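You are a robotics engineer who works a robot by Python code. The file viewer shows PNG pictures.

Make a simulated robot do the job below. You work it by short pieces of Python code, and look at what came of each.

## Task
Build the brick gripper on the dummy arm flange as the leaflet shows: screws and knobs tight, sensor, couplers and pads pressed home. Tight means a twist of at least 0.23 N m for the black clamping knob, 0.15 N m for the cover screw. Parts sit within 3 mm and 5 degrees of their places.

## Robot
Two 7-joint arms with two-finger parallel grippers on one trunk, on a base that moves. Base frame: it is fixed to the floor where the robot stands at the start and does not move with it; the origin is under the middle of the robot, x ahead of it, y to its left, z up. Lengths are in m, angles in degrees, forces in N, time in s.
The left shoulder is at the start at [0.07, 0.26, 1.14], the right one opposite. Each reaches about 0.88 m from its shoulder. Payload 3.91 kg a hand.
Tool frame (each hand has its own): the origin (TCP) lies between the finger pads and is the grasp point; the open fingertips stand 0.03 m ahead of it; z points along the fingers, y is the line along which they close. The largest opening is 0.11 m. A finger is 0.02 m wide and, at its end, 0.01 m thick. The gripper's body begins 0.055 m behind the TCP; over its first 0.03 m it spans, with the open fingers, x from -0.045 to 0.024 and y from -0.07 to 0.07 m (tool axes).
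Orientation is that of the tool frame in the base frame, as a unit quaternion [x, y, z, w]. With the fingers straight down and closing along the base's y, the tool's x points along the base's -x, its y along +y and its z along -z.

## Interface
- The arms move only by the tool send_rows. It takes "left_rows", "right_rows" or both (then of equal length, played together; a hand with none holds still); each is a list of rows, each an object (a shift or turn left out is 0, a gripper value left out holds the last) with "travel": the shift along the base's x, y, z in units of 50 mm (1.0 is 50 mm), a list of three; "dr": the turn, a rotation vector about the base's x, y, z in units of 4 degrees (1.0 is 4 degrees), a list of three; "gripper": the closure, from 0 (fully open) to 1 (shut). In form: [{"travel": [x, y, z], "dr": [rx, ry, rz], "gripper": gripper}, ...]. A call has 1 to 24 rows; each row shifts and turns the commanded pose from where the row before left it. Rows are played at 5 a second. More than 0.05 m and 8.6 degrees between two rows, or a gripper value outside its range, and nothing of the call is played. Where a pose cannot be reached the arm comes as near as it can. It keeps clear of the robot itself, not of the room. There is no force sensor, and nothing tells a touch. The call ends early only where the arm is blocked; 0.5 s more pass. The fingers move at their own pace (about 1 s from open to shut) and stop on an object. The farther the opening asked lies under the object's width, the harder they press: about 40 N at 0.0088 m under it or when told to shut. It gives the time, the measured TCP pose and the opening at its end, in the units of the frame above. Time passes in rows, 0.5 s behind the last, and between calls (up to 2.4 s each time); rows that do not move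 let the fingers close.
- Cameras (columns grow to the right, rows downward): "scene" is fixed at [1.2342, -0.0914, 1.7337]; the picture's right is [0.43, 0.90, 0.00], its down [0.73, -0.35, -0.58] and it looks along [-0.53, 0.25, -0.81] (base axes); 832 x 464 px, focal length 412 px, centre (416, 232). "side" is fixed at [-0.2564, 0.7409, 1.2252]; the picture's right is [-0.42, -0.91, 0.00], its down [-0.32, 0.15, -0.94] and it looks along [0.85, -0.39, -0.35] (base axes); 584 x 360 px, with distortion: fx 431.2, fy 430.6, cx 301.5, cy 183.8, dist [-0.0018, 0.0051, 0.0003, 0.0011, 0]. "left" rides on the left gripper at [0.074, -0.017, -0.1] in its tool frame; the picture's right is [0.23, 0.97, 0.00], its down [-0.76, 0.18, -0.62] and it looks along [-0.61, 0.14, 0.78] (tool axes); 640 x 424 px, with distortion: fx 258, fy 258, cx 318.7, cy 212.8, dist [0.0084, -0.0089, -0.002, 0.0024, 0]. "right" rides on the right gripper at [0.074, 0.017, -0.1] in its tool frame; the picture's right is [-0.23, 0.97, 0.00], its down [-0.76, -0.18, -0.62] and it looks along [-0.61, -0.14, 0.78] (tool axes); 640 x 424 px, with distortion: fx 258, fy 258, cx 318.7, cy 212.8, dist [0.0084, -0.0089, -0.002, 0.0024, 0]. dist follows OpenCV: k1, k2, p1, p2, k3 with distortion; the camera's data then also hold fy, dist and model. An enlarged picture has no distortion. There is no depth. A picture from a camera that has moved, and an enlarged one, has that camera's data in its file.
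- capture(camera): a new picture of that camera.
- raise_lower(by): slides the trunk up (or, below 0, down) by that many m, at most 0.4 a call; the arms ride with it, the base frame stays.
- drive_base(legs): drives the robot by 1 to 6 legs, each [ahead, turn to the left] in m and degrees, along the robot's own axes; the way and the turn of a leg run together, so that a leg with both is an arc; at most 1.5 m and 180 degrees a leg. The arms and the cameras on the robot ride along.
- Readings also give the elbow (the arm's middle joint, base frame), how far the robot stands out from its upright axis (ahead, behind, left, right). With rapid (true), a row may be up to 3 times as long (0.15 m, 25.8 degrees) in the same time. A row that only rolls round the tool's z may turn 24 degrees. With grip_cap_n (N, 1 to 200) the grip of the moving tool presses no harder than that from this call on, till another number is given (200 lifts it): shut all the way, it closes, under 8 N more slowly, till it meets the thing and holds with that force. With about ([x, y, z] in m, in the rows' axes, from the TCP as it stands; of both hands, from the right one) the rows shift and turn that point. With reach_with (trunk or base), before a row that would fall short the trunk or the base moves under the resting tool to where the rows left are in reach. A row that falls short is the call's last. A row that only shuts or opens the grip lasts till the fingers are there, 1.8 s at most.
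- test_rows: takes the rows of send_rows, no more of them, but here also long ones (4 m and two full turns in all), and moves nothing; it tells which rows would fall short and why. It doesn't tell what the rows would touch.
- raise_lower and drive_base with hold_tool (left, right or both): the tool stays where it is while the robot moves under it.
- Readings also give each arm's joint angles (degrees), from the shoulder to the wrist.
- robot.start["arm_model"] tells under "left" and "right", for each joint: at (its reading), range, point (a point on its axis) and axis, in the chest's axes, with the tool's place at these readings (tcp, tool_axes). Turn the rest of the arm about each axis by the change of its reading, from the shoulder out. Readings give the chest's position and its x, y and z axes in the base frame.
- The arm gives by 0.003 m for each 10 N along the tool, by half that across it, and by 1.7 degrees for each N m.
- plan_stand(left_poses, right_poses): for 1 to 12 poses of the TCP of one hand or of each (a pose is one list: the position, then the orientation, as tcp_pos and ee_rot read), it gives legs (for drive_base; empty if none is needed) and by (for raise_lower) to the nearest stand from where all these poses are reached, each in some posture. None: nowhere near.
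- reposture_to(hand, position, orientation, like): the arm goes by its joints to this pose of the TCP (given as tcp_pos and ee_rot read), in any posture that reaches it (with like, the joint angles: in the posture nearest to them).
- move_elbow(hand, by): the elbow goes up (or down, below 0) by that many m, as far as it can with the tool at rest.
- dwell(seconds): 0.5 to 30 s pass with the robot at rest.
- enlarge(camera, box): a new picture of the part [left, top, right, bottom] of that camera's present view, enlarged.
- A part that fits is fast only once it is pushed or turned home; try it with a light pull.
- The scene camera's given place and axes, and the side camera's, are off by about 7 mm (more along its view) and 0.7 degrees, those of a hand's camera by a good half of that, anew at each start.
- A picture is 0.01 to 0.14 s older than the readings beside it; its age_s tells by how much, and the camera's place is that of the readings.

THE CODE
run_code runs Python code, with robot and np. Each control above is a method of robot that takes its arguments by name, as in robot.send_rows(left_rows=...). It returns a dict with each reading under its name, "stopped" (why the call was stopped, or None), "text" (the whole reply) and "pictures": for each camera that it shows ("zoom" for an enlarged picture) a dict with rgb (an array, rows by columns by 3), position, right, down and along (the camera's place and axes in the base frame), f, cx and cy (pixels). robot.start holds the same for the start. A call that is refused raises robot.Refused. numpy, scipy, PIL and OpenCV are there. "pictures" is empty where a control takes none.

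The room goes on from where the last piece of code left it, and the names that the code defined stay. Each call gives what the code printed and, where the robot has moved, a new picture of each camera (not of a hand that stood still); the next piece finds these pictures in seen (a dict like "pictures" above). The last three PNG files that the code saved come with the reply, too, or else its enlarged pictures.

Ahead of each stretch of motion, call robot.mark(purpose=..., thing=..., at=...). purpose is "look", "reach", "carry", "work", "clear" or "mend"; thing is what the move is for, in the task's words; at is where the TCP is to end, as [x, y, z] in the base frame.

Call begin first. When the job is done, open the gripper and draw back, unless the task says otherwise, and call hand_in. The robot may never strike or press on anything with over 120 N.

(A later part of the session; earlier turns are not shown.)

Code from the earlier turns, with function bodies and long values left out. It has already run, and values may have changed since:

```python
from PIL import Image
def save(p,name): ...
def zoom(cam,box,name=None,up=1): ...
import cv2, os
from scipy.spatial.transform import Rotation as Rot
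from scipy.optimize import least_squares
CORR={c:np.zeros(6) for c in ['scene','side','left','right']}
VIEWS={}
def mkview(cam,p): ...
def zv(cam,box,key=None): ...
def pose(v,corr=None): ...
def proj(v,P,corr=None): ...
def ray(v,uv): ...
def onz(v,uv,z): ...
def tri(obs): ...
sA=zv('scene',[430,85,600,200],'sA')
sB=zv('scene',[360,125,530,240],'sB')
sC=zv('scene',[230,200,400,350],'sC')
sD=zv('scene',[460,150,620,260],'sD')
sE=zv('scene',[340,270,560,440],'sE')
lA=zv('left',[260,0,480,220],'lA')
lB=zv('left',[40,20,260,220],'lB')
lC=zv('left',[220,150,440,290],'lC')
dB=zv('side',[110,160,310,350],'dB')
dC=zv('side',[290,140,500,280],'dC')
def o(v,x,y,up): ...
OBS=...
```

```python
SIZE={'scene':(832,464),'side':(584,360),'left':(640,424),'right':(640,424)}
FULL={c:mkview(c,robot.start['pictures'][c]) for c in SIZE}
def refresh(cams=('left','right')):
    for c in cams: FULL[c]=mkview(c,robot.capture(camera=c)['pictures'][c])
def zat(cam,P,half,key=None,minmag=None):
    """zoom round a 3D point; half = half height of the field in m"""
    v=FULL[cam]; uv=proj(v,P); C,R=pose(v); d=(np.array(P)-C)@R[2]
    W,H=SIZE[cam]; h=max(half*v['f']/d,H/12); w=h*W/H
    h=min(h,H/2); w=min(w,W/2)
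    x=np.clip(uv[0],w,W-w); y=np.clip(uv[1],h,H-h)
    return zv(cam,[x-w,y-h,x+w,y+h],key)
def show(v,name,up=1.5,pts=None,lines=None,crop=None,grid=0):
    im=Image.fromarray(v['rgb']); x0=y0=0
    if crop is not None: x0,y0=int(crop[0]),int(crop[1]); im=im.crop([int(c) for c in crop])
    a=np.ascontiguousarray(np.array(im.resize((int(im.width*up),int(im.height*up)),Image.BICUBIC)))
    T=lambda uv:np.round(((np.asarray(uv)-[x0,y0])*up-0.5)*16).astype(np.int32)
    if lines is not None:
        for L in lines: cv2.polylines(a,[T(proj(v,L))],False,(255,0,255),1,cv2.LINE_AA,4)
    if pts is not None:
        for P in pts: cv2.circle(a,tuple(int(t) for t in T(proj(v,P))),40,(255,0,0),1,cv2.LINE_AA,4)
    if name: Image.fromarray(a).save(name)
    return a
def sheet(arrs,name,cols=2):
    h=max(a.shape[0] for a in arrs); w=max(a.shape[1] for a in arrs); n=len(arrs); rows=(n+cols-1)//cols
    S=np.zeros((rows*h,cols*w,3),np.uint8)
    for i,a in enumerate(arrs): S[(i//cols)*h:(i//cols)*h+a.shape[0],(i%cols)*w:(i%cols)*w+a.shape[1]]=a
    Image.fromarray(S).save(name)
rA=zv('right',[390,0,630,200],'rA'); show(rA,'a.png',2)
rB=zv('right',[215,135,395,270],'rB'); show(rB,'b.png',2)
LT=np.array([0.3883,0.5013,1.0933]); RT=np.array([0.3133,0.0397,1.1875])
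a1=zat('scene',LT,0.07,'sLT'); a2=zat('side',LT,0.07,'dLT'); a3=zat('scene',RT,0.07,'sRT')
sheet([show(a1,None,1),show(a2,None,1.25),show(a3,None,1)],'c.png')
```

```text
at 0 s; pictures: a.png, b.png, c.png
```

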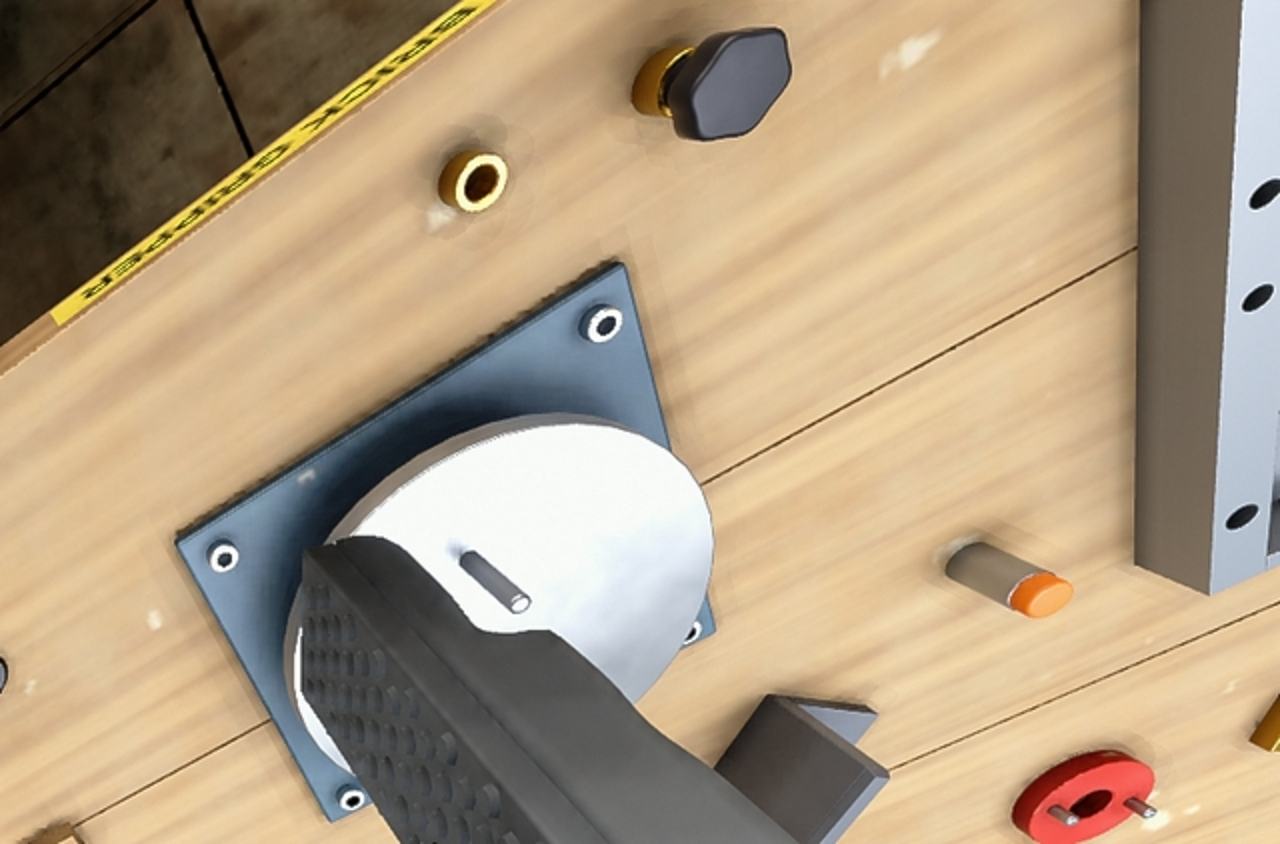

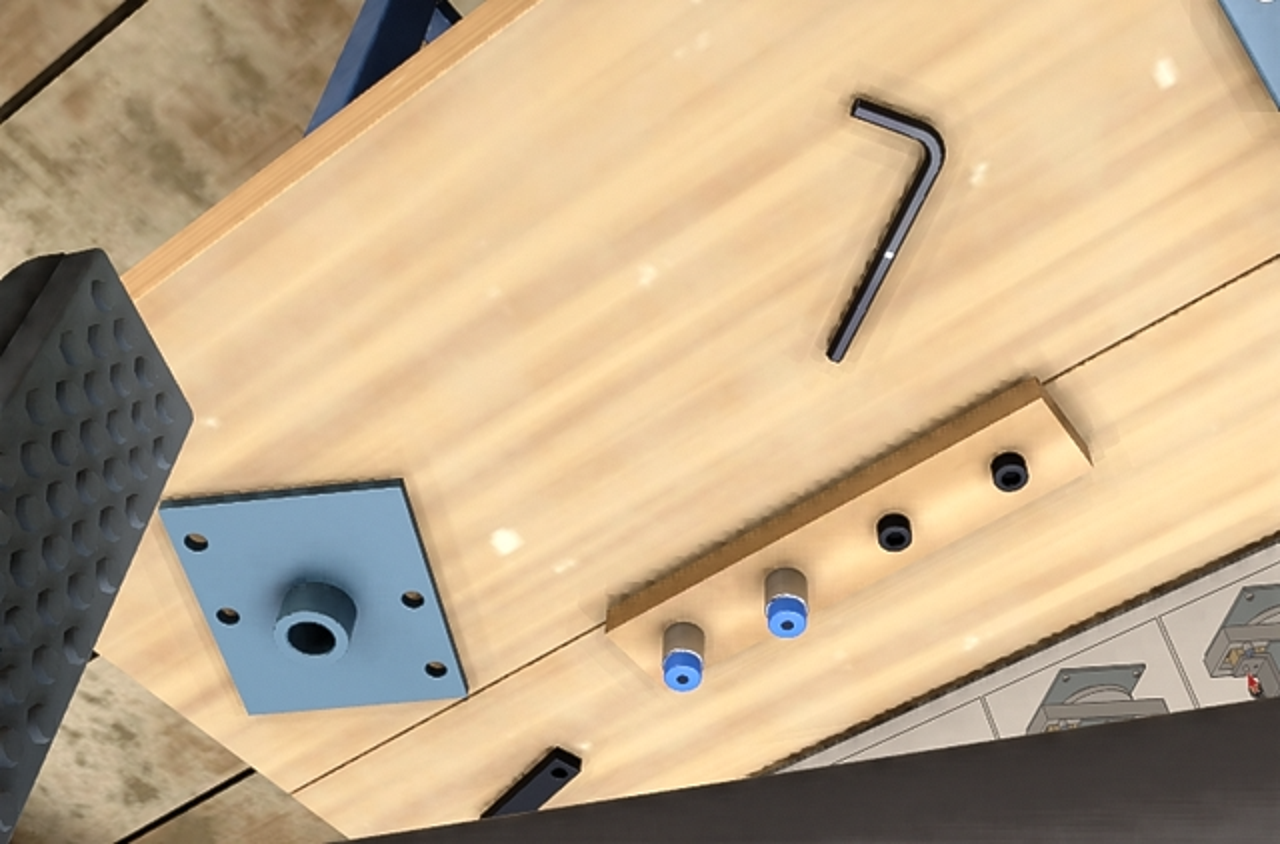

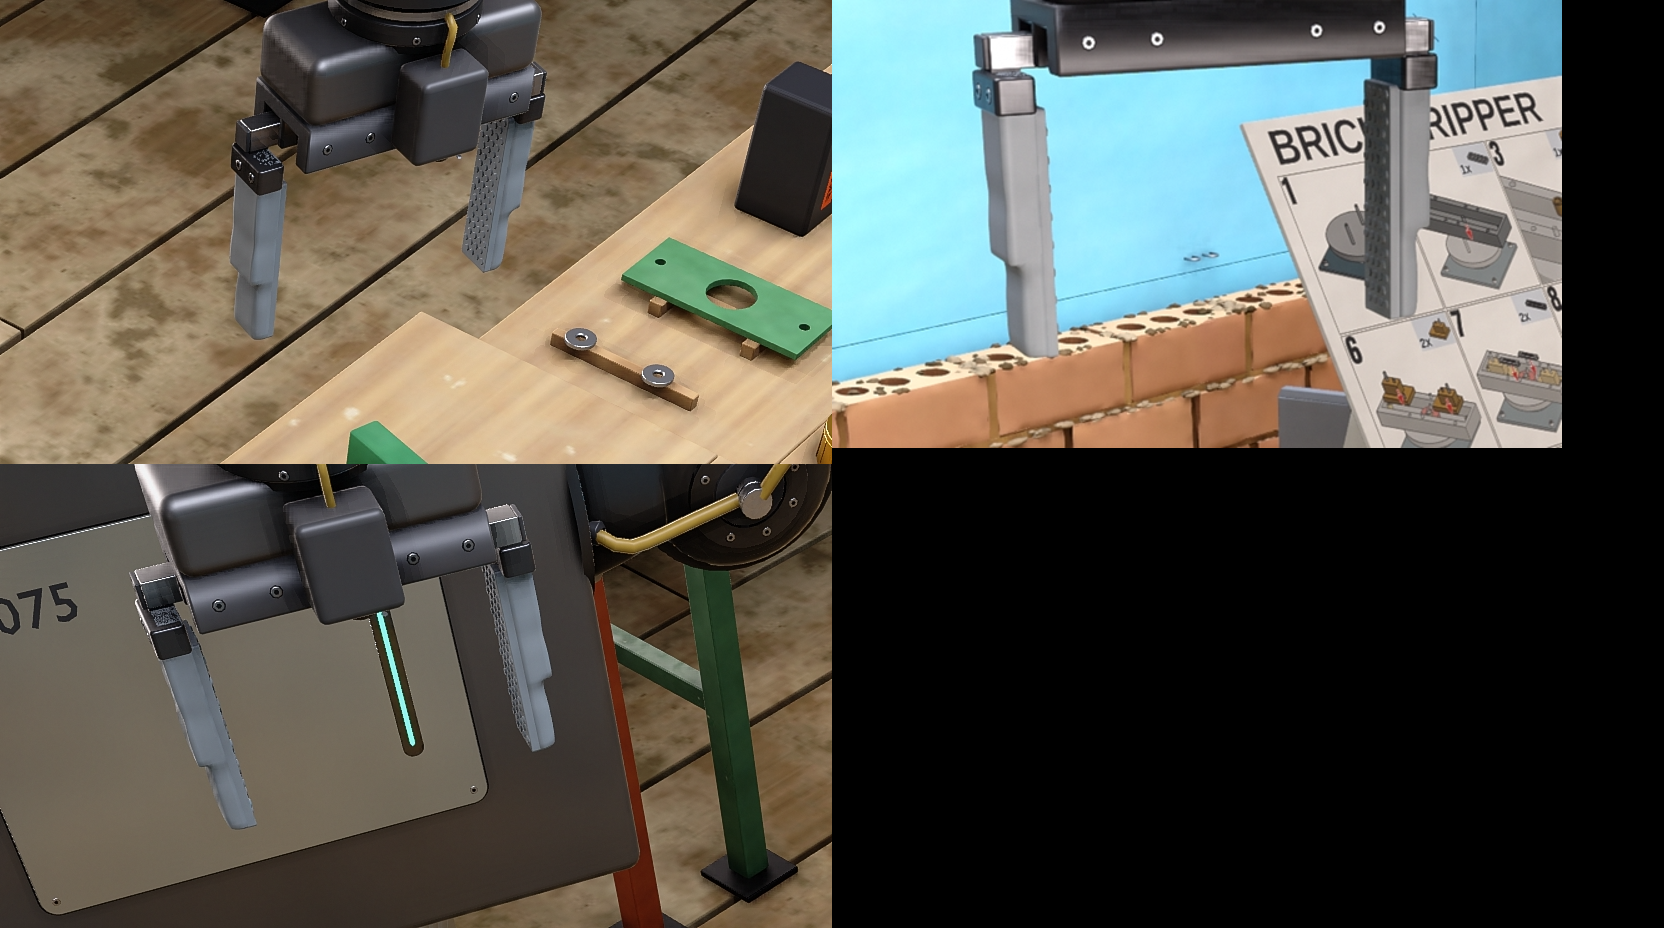

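```python
def add(k,*ob): OBS.setdefault(k,[]).extend(ob)
OBS.pop('hb1',None)
add('bush',o(rA,480,182,2),o(sB,303,184,1.5),o(dC,301,281,1))
add('knob1',o(rA,740,82,2),o(sB,405,88,1.5),o(dC,242,272,1))
add('bolt2',o(rA,604,324,2),o(dC,199,261,1),o(lB,741,146,2))
add('bolt1',o(rA,223,558,2)); add('bolt4',o(rA,351,800,2),o(sB,475,575,1.5))
add('fp1',o(rA,520,603,2)); add('sensor',o(rA,1048,596,2)); add('h4',o(rA,1265,194,2)); add('h5',o(rA,1257,298,2)); add('big6',o(rA,1241,517,2))
add('cr1',o(rA,1072,821,2),o(sD,666,304,1.5),o(lC,621,610,2)); add('cr2',o(rA,1152,814,2),o(sD,738,283,1.5),o(lC,717,633,2))
for k,a,b in [('cv1',(196,542),(327,396)),('cv2',(228,616),(336,458)),('cv3',(413,599),(481,415)),('cv4',(436,669),(492,479)),('cvb',(311,636),(399,421)),('cp2',(682,679),(675,367)),('cp1',(787,625),(744,306)),('lk1a',(559,773),(592,566))]:
    add(k,o(rB,*a,2),o(sC,*b,1.5))
add('scr2',o(rB,894,537,2)); add('scr1',o(rB,1011,477,2))
add('cp1',o(dC,333,79,1)); add('cp2',o(dC,355,68,1)); add('cvb',o(dC,476,73,1))
def toolR(q): return Rot.from_quat(q).as_matrix()
s=robot.start
STOPS={'L0':(np.array(s['left_tcp_pos']),toolR(s['left_ee_rot'])),'R0':(np.array(s['right_tcp_pos']),toolR(s['right_ee_rot']))}
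# tool marks: (stop, side(+1/-1), index 0..3, view, uv)
TOBS=[('L0',-1,0,*o(a1,327,149,1)),('L0',-1,1,*o(a1,370,137,1)),('L0',-1,3,*o(a1,514,97,1))]
TOBS+=[('L0',1,i,*o(a2,x-832,y,1.25)) for i,(x,y) in zip([3,2,1,0],[(1088.5,43),(1157,39),(1316.5,31),(1379.5,27.5)])]
TOBS+=[('R0',-1,i,*o(a3,x,y-464,1)) for i,(x,y) in enumerate([(219,606),(276,592),(413,559),(468,545)])]
TOBS+=[('L0',1,i,*o(FULL['left'],x,y,1)) for i,(x,y) in enumerate([(120,258),(222,272),(432,302),(506,312)])]
TOBS+=[('R0',1,i,*o(FULL['right'],x,y,1)) for i,(x,y) in enumerate([(111,318),(188,309),(417,277),(533,262)])]
CAMS=['scene','side','left','right']
def ba0(sig=0.7):
    ks=list(OBS); P0=np.array([tri(OBS[k])[0] for k in ks]); st=list(STOPS)
    x0=np.r_[np.concatenate([CORR[c] for c in CAMS]),[0.024,-0.024,0.05,0.03,-0.063],np.zeros(3*len(st)),P0.ravel()]
    def res(x):
        cr={c:x[6*i:6*i+6] for i,c in enumerate(CAMS)}; xp,xm,a,b,z=x[24:29]; ds=x[29:29+3*len(st)].reshape(-1,3); P=x[29+3*len(st):].reshape(-1,3); r=[]
        for k,p in zip(ks,P):
            for v,uv in OBS[k]: r+=list((proj(v,p,cr[v['cam']])-uv)/sig)
        for sk,sd,i,v,uv in TOBS:
            T,R=STOPS[sk]; p=T+ds[st.index(sk)]+R@np.array([xp if sd>0 else xm,[-a,-b,b,a][i],z]); r+=list((proj(v,p,cr[v['cam']])-uv)/sig)
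        for c in CAMS:
            k=1 if c in('scene','side') else 0.55
            r+=list(cr[c][:3]/(0.005*k))+list(cr[c][3:]/(np.radians(0.45)*k))
        r+=list(ds.ravel()/0.001)+[(xp+xm)/0.001]
        return np.array(r)
    f=least_squares(res,x0,loss='soft_l1',x_scale=0.001); x=f.x
    for i,c in enumerate(CAMS): CORR[c]=x[6*i:6*i+6]; print(c,CORR[c][:3]*1000,np.degrees(CORR[c][3:]))
    print(x[24:29],x[29:35]*1000,'rms',np.sqrt(np.mean(f.fun**2)))
    return dict(zip(ks,x[29+3*len(st):].reshape(-1,3)))
PT=ba0()
for k in PT: print(k,PT[k],tri(OBS[k])[1])
```

```text
scene [ 4.9958 -5.4647  1.2879] [ 0.1252 -0.3629 -0.6537]
side [-3.6721 -0.9668 -4.397 ] [-0.1306  0.1116 -0.1916]
left [2.0992 1.4104 0.2379] [-0.1418  0.0676 -0.0189]
right [0.9742 0.4638 4.7543] [ 0.1676  0.3653 -0.0443]
[ 0.0235 -0.0234  0.046   0.0252 -0.065 ] [-1.5381 -0.3559 -0.9972  0.7566 -0.3402  1.0026] rms 0.5275362109518068
big1 [0.3152 0.57   0.8358] [0.08, 0.27, 0.33]
h2 [0.4076 0.6088 0.8359] [0.27, 0.27, 0.54]
h3 [0.4445 0.6244 0.8359] [0.18, 0.26, 0.18]
h4 [0.4006 0.5222 0.8359] [0.12, 0.19, 0.15, 0.32]
h5 [0.4375 0.5375 0.836 ] [0.39, 0.29, 0.53, 0.34]
big6 [0.5299 0.5764 0.8359] [0.32, 0.22, 0.29, 0.27]
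cpin [0.4224 0.5727 0.8303] [0.15, 0.45, 0.6]
sensor [0.5458 0.5054 0.844 ] [0.74, 0.5, 1.32, 0.93]
fp1 [0.4677 0.259  0.8954] [0.09, 0.17, 0.01, 0.19]
fp2 [0.5388 0.2885 0.8956] [0.07, 0.35, 0.28]
bolt1 [0.4604 0.1691 0.8155] [0.36, 0.27, 0.28, 0.47]
bolt3 [0.5462 0.3784 0.8155] [0.14, 0.39, 0.38]
scr1 [0.6261 0.0705 0.8216] [0.6, 0.4, 0.5, 0.33]
scr2 [0.6455 0.0242 0.8216] [0.13, 0.09, 0.13, 0.25]
studA [0.6301 0.7121 0.8592] [0.08, 0.26, 0.19]
bush [0.338  0.2636 0.8157] [0.26, 0.18, 0.11]
knob1 [0.3231 0.3295 0.8454] [0.72, 0.98, 0.79]
bolt2 [0.3987 0.3165 0.8155] [0.33, 0.19, 0.17]
bolt4 [0.6075 0.2306 0.816 ] [0.48, 0.48]
cr1 [0.7005 0.5921 0.8229] [0.37, 0.25, 0.22]
cr2 [0.7046 0.6293 0.8229] [0.75, 0.38, 0.48]
cv1 [ 0.5991 -0.2441  0.806 ] [0.17, 0.17]
cv2 [ 0.6387 -0.2484  0.8062] [0.1, 0.1]
cv3 [ 0.6472 -0.1717  0.8059] [0.02, 0.02]
cv4 [ 0.6872 -0.1765  0.8058] [0.26, 0.26]
cvb [ 0.6425 -0.2101  0.8235] [0.62, 0.34, 0.65]
cp2 [ 0.6847 -0.068   0.8381] [0.24, 0.14, 0.13]
cp1 [ 0.6653 -0.0219  0.838 ] [0.37, 0.27, 0.43]
lk1a [ 0.759  -0.1437  0.8081] [0.31, 0.31]
at 0 s; pictures: none, as the robot has not moved
```

```python
for k,v,uv,z in [('knob2',sE,(290,607),0.845),('fing2',sE,(741,272),0.81),('link2',sE,(922,107),0.807),('sleeve1',sA,(805,389),0.82),('sleeve2',sD,(716,490),0.82),('studB',sD,(576,486),0.859),('pad1',sA,(398,104),0.85),('pad2',sA,(707,257),0.85),('fing1',sD,(293,238),0.87),('key',sC,(780,120),0.803),
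  ('board_bl',sE,(120,268),0.80),('board_br',sE,(356,501),0.80),('bench_c1',sC,(107,410),0.80),('bench_e',sA,(362,0),0.80),('bench_far',sE,(553,694),0.80),('bench_far2',sD,(826,694),0.80)]:
    PT[k]=onz(v,np.array(uv)/1.5,z); print(k,PT[k],'n,t:',round(PT[k][0]*0.924+PT[k][1]*0.383,3),round(-PT[k][0]*0.383+PT[k][1]*0.924,3))
def multi(P,cams,half,name,keyp=None):
    vs=[zat(c,P,half,(keyp+c) if keyp else None) for c in cams]
    arr=[]
    for v in vs:
        H,W=v['rgb'].shape[:2]; uv=proj(v,P); h=min(H,W)//2
        x0=int(np.clip(uv[0]-h,0,W-2*h)); arr.append(show(v,None,600/(2*h),crop=[x0,0,x0+2*h,2*h]))
    sheet(arr,name,len(arr)); return vs
multi(PT['studA']+[0.01,0,-0.03],['scene','side','left'],0.05,'a.png','slA')
multi(PT['pad2']+[0,0,-0.02],['scene','side','left'],0.05,'b.png','pad2')
multi(PT['knob1']+[0.007,-0.03,-0.02],['scene','side','right'],0.05,'c.png','kn1')
```

```text
knob2 [ 1.0294 -0.094   0.845 ] n,t: 0.915 -0.481
fing2 [0.9692 0.204  0.81  ] n,t: 0.974 -0.183
link2 [0.9266 0.3578 0.807 ] n,t: 0.993 -0.024
sleeve1 [0.5304 0.7112 0.82  ] n,t: 0.763 0.454
sleeve2 [0.7949 0.5498 0.82  ] n,t: 0.945 0.204
studB [0.7863 0.4716 0.859 ] n,t: 0.907 0.135
pad1 [0.2643 0.6177 0.85  ] n,t: 0.481 0.47
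pad2 [0.4478 0.6989 0.85  ] n,t: 0.681 0.474
fing1 [0.6247 0.4318 0.87  ] n,t: 0.743 0.16
key [0.5288 0.045  0.803 ] n,t: 0.506 -0.161
board_bl [ 0.8072 -0.1142  0.8   ] n,t: 0.702 -0.415
board_br [ 0.9859 -0.0431  0.8   ] n,t: 0.894 -0.417
bench_c1 [ 0.5507 -0.3558  0.8   ] n,t: 0.373 -0.54
bench_e [0.112 0.69  0.8  ] n,t: 0.368 0.595
bench_far [1.1145 0.0087 0.8   ] n,t: 1.033 -0.419
bench_far2 [0.8921 0.54   0.8   ] n,t: 1.031 0.157
at 0 s; pictures: a.png, b.png, c.png
```

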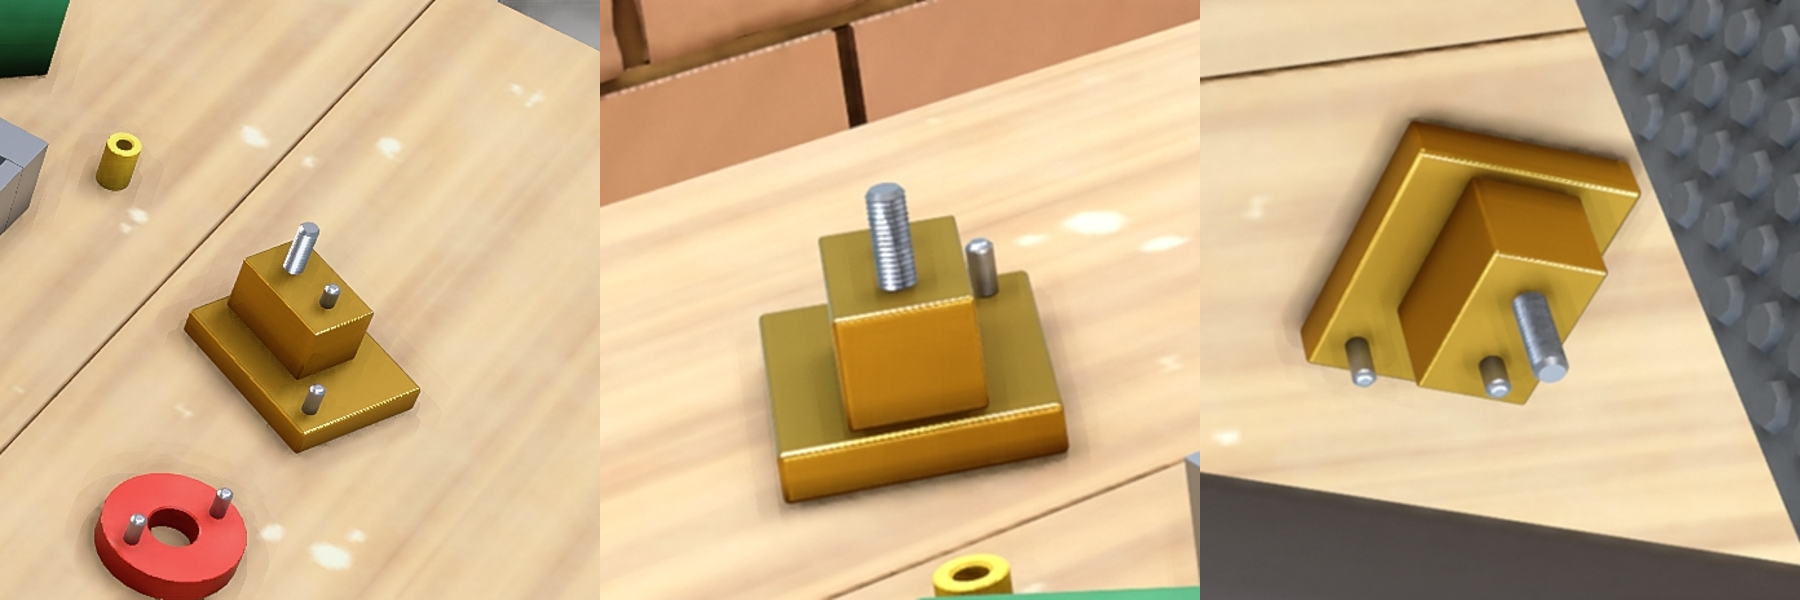

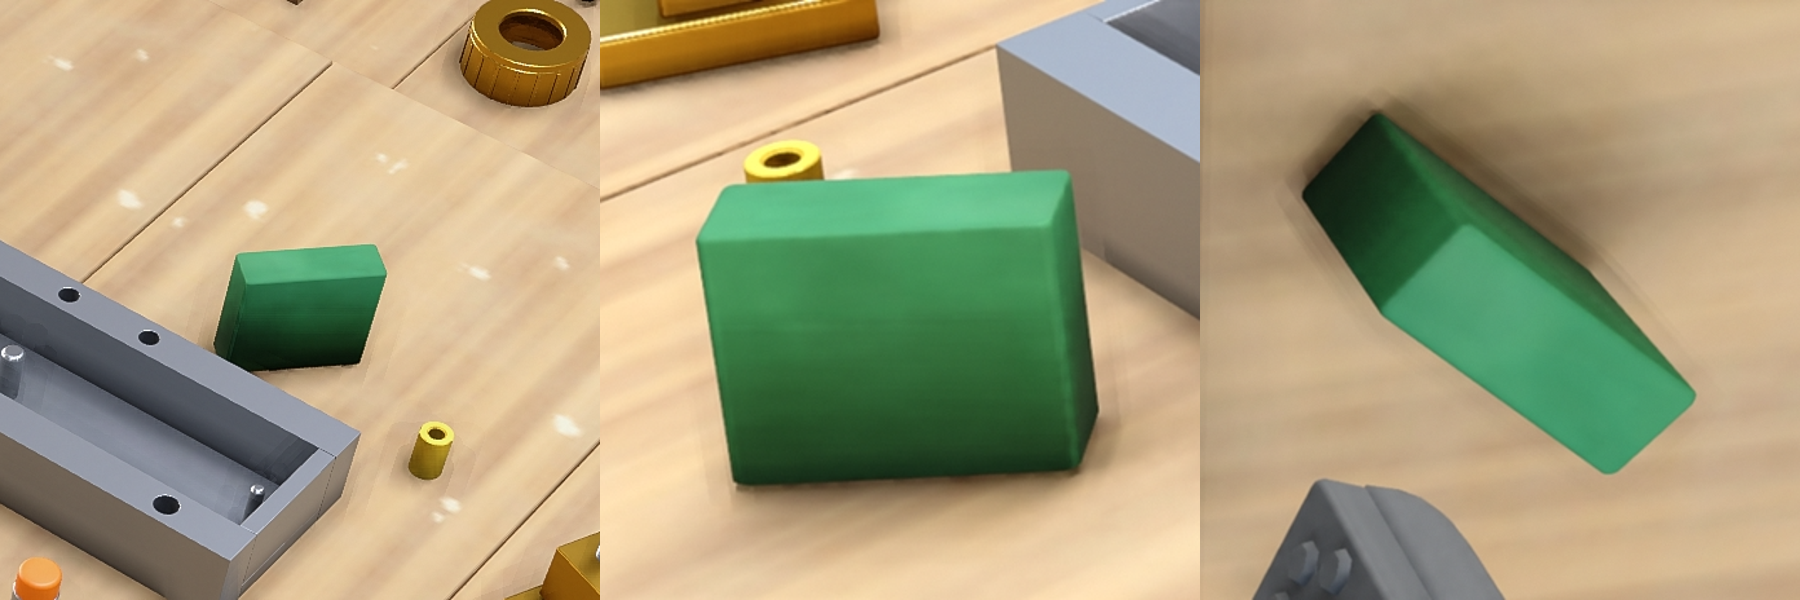

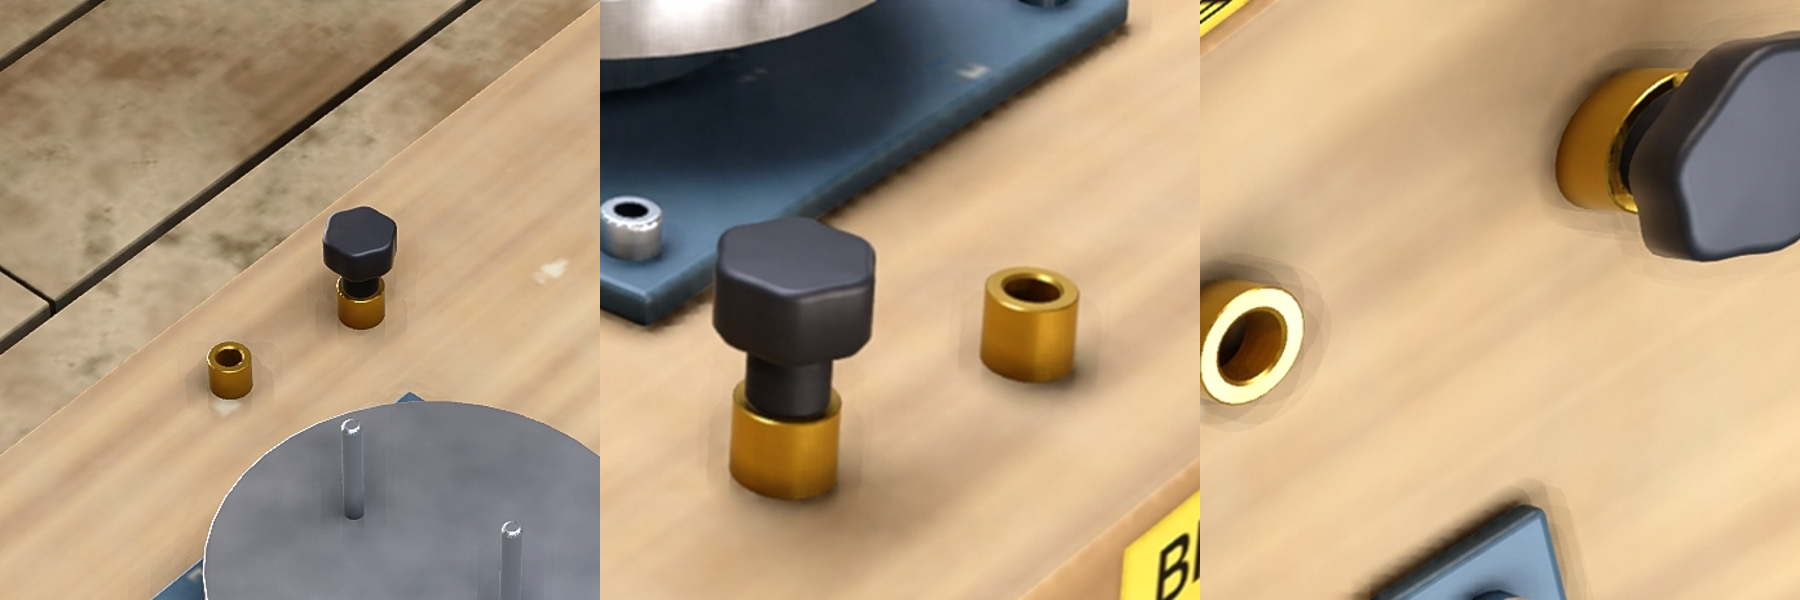

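```python
LIB=r'''
from scipy.ndimage import map_coordinates, gaussian_filter
def Tm(p,yaw=0,R=None):
    T=np.eye(4); T[:3,:3]=Rot.from_euler('z',yaw,degrees=True).as_matrix() if R is None else R; T[:3,3]=p; return T
def ap(T,P): return np.asarray(P,float)@T[:3,:3].T+T[:3,3]
inv=np.linalg.inv
def yawof(T): return float(np.degrees(np.arctan2(T[1,0],T[0,0])))
def desc(T,k=1000):
    z=T[:3,2]; return 'p=%s yaw=%.2f tilt(zx,zy)=(%.2f,%.2f)'%(np.round(T[:3,3]*k,2),yawof(T),np.degrees(np.arcsin(z[0])),np.degrees(np.arcsin(z[1])))
def rect(x0,x1,y0,y1): return np.array([[x0,y0],[x1,y0],[x1,y1],[x0,y1]],float)
def box(x0,x1,y0,y1,z0,z1,fl='tbvs'): return ('P',rect(x0,x1,y0,y1),z0,z1,fl)
def prism(poly,z0,z1,fl='tbvs'): return ('P',np.array(poly,float),z0,z1,fl)
def cyl(x,y,r,z0,z1,fl='tbvs'): return ('Y',np.array([x,y],float),r,z0,z1,fl)
def hole(x,y,r,z): return ('C',np.array([x,y,z],float),r,2)
def circ(c,r,ax): return ('C',np.array(c,float),r,ax)
def line(a,b): return ('L',np.array(a,float),np.array(b,float))
def edges(pr):
    E=[]
    for p in pr:
        if p[0]=='P':
            _,q,z0,z1,fl=p; n=len(q)
            for i in range(n):
                a,b=q[i],q[(i+1)%n]
                if 't' in fl: E.append(('L',np.array([a[0],a[1],z1]),np.array([b[0],b[1],z1])))
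                if 'b' in fl: E.append(('L',np.array([a[0],a[1],z0]),np.array([b[0],b[1],z0])))
                if 'v' in fl: E.append(('L',np.array([a[0],a[1],z0]),np.array([a[0],a[1],z1])))
        elif p[0]=='Y':
            _,c,r,z0,z1,fl=p
            if 't' in fl: E.append(('C',np.array([c[0],c[1],z1]),r,2))
            if 'b' in fl: E.append(('C',np.array([c[0],c[1],z0]),r,2))
            if 'v' in fl: E+=[('S',c,r,z0,z1,1),('S',c,r,z0,z1,-1)]
        else: E.append(p)
    return E
def ept(e,t,Cl):
    t=np.asarray(t)[:,None]
    if e[0]=='L': return e[1]+(e[2]-e[1])*t
    if e[0]=='C':
        I=np.eye(3); u,w=I[(e[3]+1)%3],I[(e[3]+2)%3]; return e[1]+e[2]*(np.cos(2*np.pi*t)*u+np.sin(2*np.pi*t)*w)
    _,c,r,z0,z1,s=e; d=Cl[:2]-c; L=np.hypot(*d); a=np.arctan2(d[1],d[0])+s*np.arccos(min(1,r/max(L,1e-9)))
    q=c+r*np.array([np.cos(a),np.sin(a)]); return np.array([q[0],q[1],z0])+np.array([0,0,z1-z0])*t
def blocked(pr,P,C,eps):
    D=C-P; out=np.zeros(len(P),bool)
    for p in pr:
        if p[0] not in 'PY' or 's' not in p[-1]: continue
        t0=np.zeros(len(P)); t1=np.ones(len(P)); z0,z1=p[-3],p[-2]
        pl=[(np.array([0,0,1.]),z1-eps),(np.array([0,0,-1.]),-z0-eps)]
        if p[0]=='P':
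            q=p[1]; m=q.mean(0)
            for i in range(len(q)):
                e=q[(i+1)%len(q)]-q[i]; n=np.array([e[1],-e[0]])/np.hypot(*e)
                if n@(q[i]-m)<0: n=-n
                pl.append((np.array([n[0],n[1],0]),n@q[i]-eps))
        else:
            a=(D[:,:2]**2).sum(1)+1e-12; w=P[:,:2]-p[1]; b=(D[:,:2]*w).sum(1); c=(w**2).sum(1)-(p[2]-eps)**2; ds=b*b-a*c
            sq=np.sqrt(np.maximum(ds,0)); t0=np.maximum(t0,(-b-sq)/a); t1=np.minimum(t1,(-b+sq)/a); t1[ds<0]=-1
        for n,d in pl:
            den=D@n; num=d-P@n; den=np.where(np.abs(den)<1e-12,1e-12,den); t=num/den
            t1=np.where(den>0,np.minimum(t1,t),t1); t0=np.where(den<0,np.maximum(t0,t),t0)
        out|=t0<t1
    return out
class Obj:
    def __init__(s,name,fn,d,T): s.name=name; s.fn=fn; s.d=d; s.T=np.array(T,float)
    def prims(s,d=None):
        return s.fn({k:v/1000 for k,v in (d or s.d).items()})
    def at(s,T): return Obj(s.name,s.fn,s.d,T)
def samples(ob,v,occ=(),step=4,margin=3):
    pr=ob.prims(); E=edges(pr); C,R=pose(v); Cl=ap(inv(ob.T),C); H,W=v['rgb'].shape[:2]; I=[];Ts=[];P=[];Q=[]
    for i,e in enumerate(E):
        pw=ap(ob.T,ept(e,np.linspace(0,1,13),Cl))
        if ((pw-C)@R[2]).min()<0.02: continue
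        L=np.linalg.norm(np.diff(proj(v,pw),axis=0),axis=1).sum(); n=int(min(L/step,400))
        if n<2: continue
        t=(np.arange(n)+0.5)/n
        if e[0]!='C': t=t[(t*L>2.5)&((1-t)*L>2.5)]
        if len(t)==0: continue
        I+=[i]*len(t); Ts+=list(t); P.append(ept(e,t,Cl)); Q.append(ept(e,t+1e-3,Cl))
    if not I: return np.zeros(0,int),np.zeros(0),np.zeros((0,2)),np.zeros((0,2))
    I=np.array(I);Ts=np.array(Ts);P=np.vstack(P);Q=np.vstack(Q); Pw=ap(ob.T,P); uv=proj(v,Pw); tg=proj(v,ap(ob.T,Q))-uv; tg/=np.linalg.norm(tg,axis=1)[:,None]+1e-12
    ok=(uv[:,0]>margin)&(uv[:,0]<W-margin)&(uv[:,1]>margin)&(uv[:,1]<H-margin)&~blocked(pr,P,Cl,0.00008)
    for o2 in list(occ)+list(v.get('occ',[])):
        if o2 is ob or o2.name==ob.name: continue
        Ti=inv(o2.T); ok&=~blocked(o2.prims(),ap(Ti,Pw),ap(Ti,C),0.0002)
    return I[ok],Ts[ok],uv[ok],tg[ok]
def fimg(v):
    if 'g' not in v:
        a=(v['rgb'].astype(np.float32)/255)**0.8*255; v['g']=[gaussian_filter(a[...,c],0.7) for c in range(3)]
    return v['g']
def search(v,uv,tg,w,thr=2.5):
    nr=np.stack([-tg[:,1],tg[:,0]],1); s=np.arange(-w-1,w+1.01,0.5); G=fimg(v); prof=np.zeros((3,len(uv),len(s)))
    for k in(-1.2,0,1.2):
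        X=uv[:,None,:]+s[None,:,None]*nr[:,None,:]+k*tg[:,None,:]-0.5
        for c in range(3): prof[c]+=map_coordinates(G[c],[X[...,1],X[...,0]],order=1,mode='nearest')/3
    g=np.sqrt(((prof[...,2:]-prof[...,:-2])**2).mean(0)); s=s[1:-1]
    lm=(g[:,1:-1]>=g[:,:-2])&(g[:,1:-1]>=g[:,2:]); sc=np.sqrt(g[:,1:-1])*lm*np.exp(-0.7*(s[1:-1]/w)**2); j=sc.argmax(1)+1; r=np.arange(len(uv))
    a,b,c=g[r,j-1],g[r,j],g[r,j+1]; off=np.clip(0.5*(a-c)/np.minimum(a-2*b+c,-1e-6),-1,1); ds=s[j]+0.5*off
    ok=(sc.max(1)>0)&(b>thr); return uv+ds[:,None]*nr,nr,ok,np.minimum(1,b/12)
DOF={'x':0,'y':1,'z':2,'a':3,'b':4,'w':5}
def pert(T,p):
    T2=T.copy(); T2[:3,:3]=Rot.from_rotvec(p[3:]).as_matrix()@T[:3,:3]; T2[:3,3]=T[:3,3]+p[:3]; return T2
def fit(items,views,occ=(),ws=(2.5,1.5,1.0,0.7,0.5),cams=(),pri=None,verbose=True,step=4,campri=None,wmin=2.0):
    """items: (obj, dofs, dim names). ws: search half widths in mm. cams: camera corrections to free."""
    obs=[it[0] for it in items]; T0=[o.T.copy() for o in obs]; c0={c:CORR[c].copy() for c in cams}
    dims=[]
    for o,_,dn in items:
        for k in (dn.split() if isinstance(dn,str) else dn):
            if not any(d is o.d and kk==k for d,kk in dims): dims.append((o.d,k))
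    d0=np.array([d[k] for d,k in dims],float); idx=[[DOF[c] for c in it[1]] for it in items]; npo=sum(len(i) for i in idx)
    x=np.zeros(npo+len(dims)+6*len(cams))
    def setx(x):
        j=0
        for o,T,ii in zip(obs,T0,idx):
            p=np.zeros(6); p[ii]=x[j:j+len(ii)]; j+=len(ii); p[:3]/=1000; p[3:]=np.radians(p[3:]); o.T=pert(T,p)
        for (d,k),b in zip(dims,d0): d[k]=b+x[j]; j+=1
        for c in cams: CORR[c]=c0[c]+np.r_[x[j:j+3]/1000,np.radians(x[j+3:j+6])]; j+=6
    ps=np.r_[np.concatenate([np.array([10,10,10,10,10,20.] if pri is None else pri,float)[ii] for ii in idx]) if npo else [],np.full(len(dims),3.),np.tile(campri or [2,2,2,.2,.2,.2],len(cams))]
    for w in ws:
        M=[]
        for o in obs:
            for v in views:
                I,t,uv,tg=samples(o,v,list(occ)+obs,step)
                if len(I)==0: continue
                C,R=pose(v); ppm=v['f']/((o.T[:3,3]-C)@R[2])/1000
                q,nr,ok,wt=search(v,uv,tg,max(wmin,w*ppm)); 
                if ok.sum(): M.append((o,v,[(i,t[ok&(I==i)]) for i in np.unique(I[ok])],q[ok],nr[ok],wt[ok]/max(0.5,0.12*ppm),ppm,len(I)))
        def rs():
            Ec={id(o):edges(o.prims()) for o in obs}; out=[]
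            for o,v,gr,q,nr,wt,_,_ in M:
                Cl=ap(inv(o.T),pose(v)[0]); E=Ec[id(o)]; P=np.vstack([ept(E[i],t,Cl) for i,t in gr]); out.append(((proj(v,ap(o.T,P))-q)*nr).sum(1))
            return out
        W=np.concatenate([m[5] for m in M]); sc=max(1,w/0.6)
        for it in range(3):
            setx(x); r=np.concatenate(rs())*W
            if it==0 and len(x):
                J=np.zeros((len(r),len(x)))
                for j in range(len(x)):
                    x2=x.copy(); x2[j]+=0.01; setx(x2); J[:,j]=(np.concatenate(rs())*W-r)/0.01
            if not len(x): break
            u=1/(1+(r/sc)**2)/9; A=J.T@(J*u[:,None])+np.diag(1/ps**2); x=x-np.linalg.solve(A,J.T@(u*r)+x/ps**2)
        setx(x)
    if verbose:
        sd=np.sqrt(np.diag(inv(A))) if len(x) else []; j=0; rr=rs()
        for o,ii,it in zip(obs,idx,items):
            print(o.name,desc(o.T),'sd',it[1],np.round(sd[j:j+len(ii)],2),'|',' '.join('%s:%d/%d %.2fmm'%(m[1]['cam'],len(m[3]),m[7],np.median(np.abs(r_))/m[6]) for m,r_ in zip(M,rr) if m[0] is o)); j+=len(ii)
        if dims: print('  dims',{k:round(d[k],2) for d,k in dims})
        for c in cams: print('  cam',c,CORR[c][:3]*1000,np.degrees(CORR[c][3:]))
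    return x
def over(v,obs,size=600,occ=(),P=None,half=None,step=None):
    H,W=v['rgb'].shape[:2]; S=[samples(o,v,list(occ)+list(obs),step or 2)[2] for o in obs]; U=np.vstack(S) if S else np.zeros((0,2))
    if P is not None: C,R=pose(v); c=proj(v,P); h=half*v['f']/((np.array(P)-C)@R[2])
    elif len(U): c=(U.min(0)+U.max(0))/2; h=(U.max(0)-U.min(0)).max()/2*1.12+6
    else: c=np.array([W/2,H/2]); h=W/2
    k=size/(2*h); A=np.array([[k,0,size/2-0.5-k*(c[0]-0.5)],[0,k,size/2-0.5-k*(c[1]-0.5)]]); a=cv2.warpAffine(v['rgb'],A,(size,size),flags=cv2.INTER_CUBIC)
    for uv,col in zip(S,[(255,0,255),(0,255,255),(0,255,0),(255,0,0)]*9):
        for p in ((uv-c)*k+size/2).astype(int):
            if 0<=p[0]<size-1 and 0<=p[1]<size-1: a[p[1]:p[1]+2,p[0]:p[0]+2]=col
    return a
def overs(views,obs,name,size=600,cols=3,**k): sheet([over(v,obs,size,**k) for v in views],name,min(cols,len(views)))
'''
open('lib.py','w').write(LIB); exec(LIB)
def m_housing(d):
    L,W,H,l,w,f=d['L']/2,d['W']/2,d['H'],d['l']/2,d['w']/2,d['fl']
    pr=[box(-L,L,-W,W,0,H,'tbv'),box(-l,l,-w,w,f,H,'tb'),box(-L,L,w,W,0,H,'s'),box(-L,L,-W,-w,0,H,'s'),box(l,L,-W,W,0,H,'s'),box(-L,-l,-W,W,0,H,'s'),box(-L,L,-W,W,0,f,'s')]
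    for s in(1,-1):
        pr+=[hole(0,s*d['hy'],d['r1'],H),hole(s*d['sx'],s*d['hy'],d['r2'],H),hole(-s*d['bx'],s*d['hy'],d['r3'],H),cyl(s*d['ex'],0,d['er'],f,d['eh'],'vs')]
    return pr+[cyl(0,0,d['cr'],f,d['ch'],'vs')]
D_h=dict(L=264,W=96,H=35,l=244,w=55,fl=8,hy=38.6,r1=4.5,sx=40,r2=4.5,bx=100,r3=5,ex=114,er=2.5,eh=27,cr=4,ch=29)
for k,ob in {'c1':[o(sA,746,391,1.5),o(lA,742,757,2)],'c2':[o(sA,643,490,1.5),o(lA,525,786,2)],'c3':[o(sA,220,254,1.5),o(lA,410,22,2)],'c2b':[o(sA,631,538,1.5),o(rA,1136,564,2)],'e1':[o(sA,296,232,1.5),o(lA,582,57,2)],'i1':[o(sA,713,404,1.5),o(lA,696,749,2)]}.items():
    P=tri(ob); print(k,ap(inv(Tm([0.4226,0.5731,0.801],22.8)),P[0])*1000,P[1])
```

```text
c1 [136.3119  48.1094  33.9157] [0.24, 0.24]
c2 [135.6153 -47.7008  34.3683] [0.18, 0.18]
c3 [-136.0018  -47.1938   32.9703] [0.18, 0.18]
c2b [136.034  -47.3487  -0.3793] [0.13, 0.13]
e1 [-119.8501    0.5049   26.998 ] [0.05, 0.05]
i1 [128.6399  28.3599  33.9979] [0.09, 0.09]
at 0 s; pictures: none, as the robot has not moved
```

```python
D_h.update(L=272,W=95,H=34.3,l=257,w=57,ex=120,eh=27)
Z0=0.801
housing=Obj('housing',m_housing,D_h,Tm([0.4226,0.5731,Z0],22.8))
def m_flange(d):
    a=d['a']/2; pr=[box(-a,a,-a,a,0,d['t']),cyl(0,0,d['R'],d['z1'],d['z2'])]
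    for s in(1,-1):
        pr.append(cyl(s*d['py'],0,d['pr'],d['z2'],d['pz'],'vs'))
        for u in(1,-1): pr+=[cyl(s*d['b'],u*d['b'],d['br'],d['t'],d['bz'],'vs'),hole(s*d['b'],u*d['b'],d['bh'],d['bz'])]
    return pr
fc=(PT['fp1']+PT['fp2'])/2
for k,ob in {'pb':[o(sB,400,307,1.5),o(lB,517,369,2),o(rA,472,560,2)],'c':[o(sB,189,416,1.5),o(lB,221,202,2),o(rA,176,544,2)]}.items():
    P=tri(ob); print(k,ap(inv(Tm([fc[0],fc[1],Z0],22.6)),P[0])*1000,P[1])
print(np.linalg.norm(onz(sB,np.array([283,350])/1.5,0.852)[:2]-fc[:2]))
D_f=dict(a=184,t=6,R=84,z1=36,z2=50,py=38.6,pr=4,pz=94,b=80,br=6.5,bz=14,bh=3.4)
flange=Obj('flange',m_flange,D_f,Tm([fc[0],fc[1],Z0],22.6))
def m_cover(d):
    pr=[box(-d['L']/2,d['L']/2,-d['W']/2,d['W']/2,0,d['t']),cyl(0,0,d['R'],d['t'],d['h']),hole(0,0,d['r'],d['h'])]
    for s in(1,-1): pr+=[hole(0,s*d['hy'],d['r1'],d['t']),hole(s*d['sx'],s*d['hy'],d['r2'],d['t'])]
    return pr
cc=(PT['cv2']+PT['cv3'])/2; print(cc,np.degrees(np.arctan2(*(PT['cv4']-PT['cv1']+PT['cv2']-PT['cv3'])[1::-1])))
D_c=dict(L=98,W=95,t=5,R=14.5,h=22,r=9,hy=38.6,r1=4.5,sx=40,r2=4.5)
cover=Obj('cover',m_cover,D_c,Tm([cc[0],cc[1],Z0],-6.4))
def m_grip(d):
    g=d['g']/2; pr=[box(-0.0235,0.0235,-0.058,0.058,-0.13,-0.055,'s'),box(-0.05,-0.0235,-0.016,0.016,-0.11,-0.06,'s')]
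    for s in(1,-1):
        pr+=[box(-0.0105,0.0105,*sorted([s*g,s*(g+0.0115)]),-0.055,0.031,'s'),box(-0.0105,0.0105,*sorted([s*g,s*(g+0.017)]),-0.075,0.006,'s')]
    return pr
def gripocc(name,T,gap): return Obj(name,m_grip,dict(g=gap*1000),T)
G0=[gripocc('gl',Tm(STOPS['L0'][0],R=STOPS['L0'][1]),0.11),gripocc('gr',Tm(STOPS['R0'][0],R=STOPS['R0'][1]),0.11)]
def m_board(d):
    return [prism([[0,0],[0.10,0.215],[0.19,0]],-0.2,0.2,'s')]
hv=[zat(c,housing.T[:3,3]+[0,0,0.02],0.09 if c!='left' else 0.17) for c in['scene','side','left']]
fv=[zat(c,flange.T[:3,3]+[0,0,0.04],0.115 if c!='side' else 0.08) for c in CAMS]
cv=[zat(c,cover.T[:3,3]+[0,0,0.01],0.07) for c in['scene','side','right']]
fit([(housing,'xyzw','L W H l w hy r1 r2 r3 sx bx ex cr er fl')],hv,G0)
fit([(flange,'xyzw','a t R z1 z2 py pr b br bz bh')],fv,G0)
fit([(cover,'xyzw','L W t R h r hy r1 r2 sx')],cv,G0)
overs(hv,[housing],'a.png',occ=G0); overs(fv,[flange],'b.png',occ=G0,cols=2); overs(cv,[cover],'c.png',occ=G0)
```

```text
pb [-37.7907  -0.2099  49.7901] [0.9, 0.74, 1.07]
c [-93.6654 -94.2995   6.4642] [0.58, 0.66, 0.88]
0.08405707012143934
[ 0.643  -0.21    0.8061] -6.477299154812902
housing p=[422.52 573.22 800.03] yaw=22.79 tilt(zx,zy)=(0.00,0.00) sd xyzw [0.05 0.03 0.09 0.02] | scene:933/933 0.06mm side:830/840 0.06mm left:543/547 0.15mm
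  dims {'L': np.float64(272.58), 'W': np.float64(96.11), 'H': np.float64(35.62), 'l': np.float64(256.53), 'w': np.float64(58.01), 'hy': np.float64(38.52), 'r1': np.float64(4.19), 'r2': np.float64(4.11), 'r3': np.float64(5.09), 'sx': np.float64(40.03), 'bx': np.float64(100.03), 'ex': np.float64(119.9), 'cr': np.float64(4.68), 'er': np.float64(2.73), 'fl': np.float64(7.43)}
flange p=[503.56 273.58 806.53] yaw=22.71 tilt(zx,zy)=(0.00,0.00) sd xyzw [0.03 0.03 0.12 0.04] | scene:783/787 0.18mm side:689/735 0.21mm left:606/607 0.29mm right:579/579 0.37mm
  dims {'a': np.float64(188.82), 't': np.float64(0.19), 'R': np.float64(84.57), 'z1': np.float64(28.94), 'z2': np.float64(43.09), 'py': np.float64(38.6), 'pr': np.float64(3.39), 'b': np.float64(80.04), 'br': np.float64(5.49), 'bz': np.float64(9.54), 'bh': np.float64(3.31)}
cover p=[ 643.14 -210.1   800.61] yaw=-6.34 tilt(zx,zy)=(0.00,0.00) sd xyzw [0.07 0.04 0.14 0.08] | scene:323/500 0.06mm side:222/328 0.14mm right:274/452 0.05mm
  dims {'L': np.float64(95.86), 'W': np.float64(96.06), 't': np.float64(5.73), 'R': np.float64(14.69), 'h': np.float64(23.36), 'r': np.float64(9.3), 'hy': np.float64(38.54), 'r1': np.float64(4.59), 'r2': np.float64(4.59), 'sx': np.float64(40.02)}
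at 0 s; pictures: a.png, b.png, c.png
```

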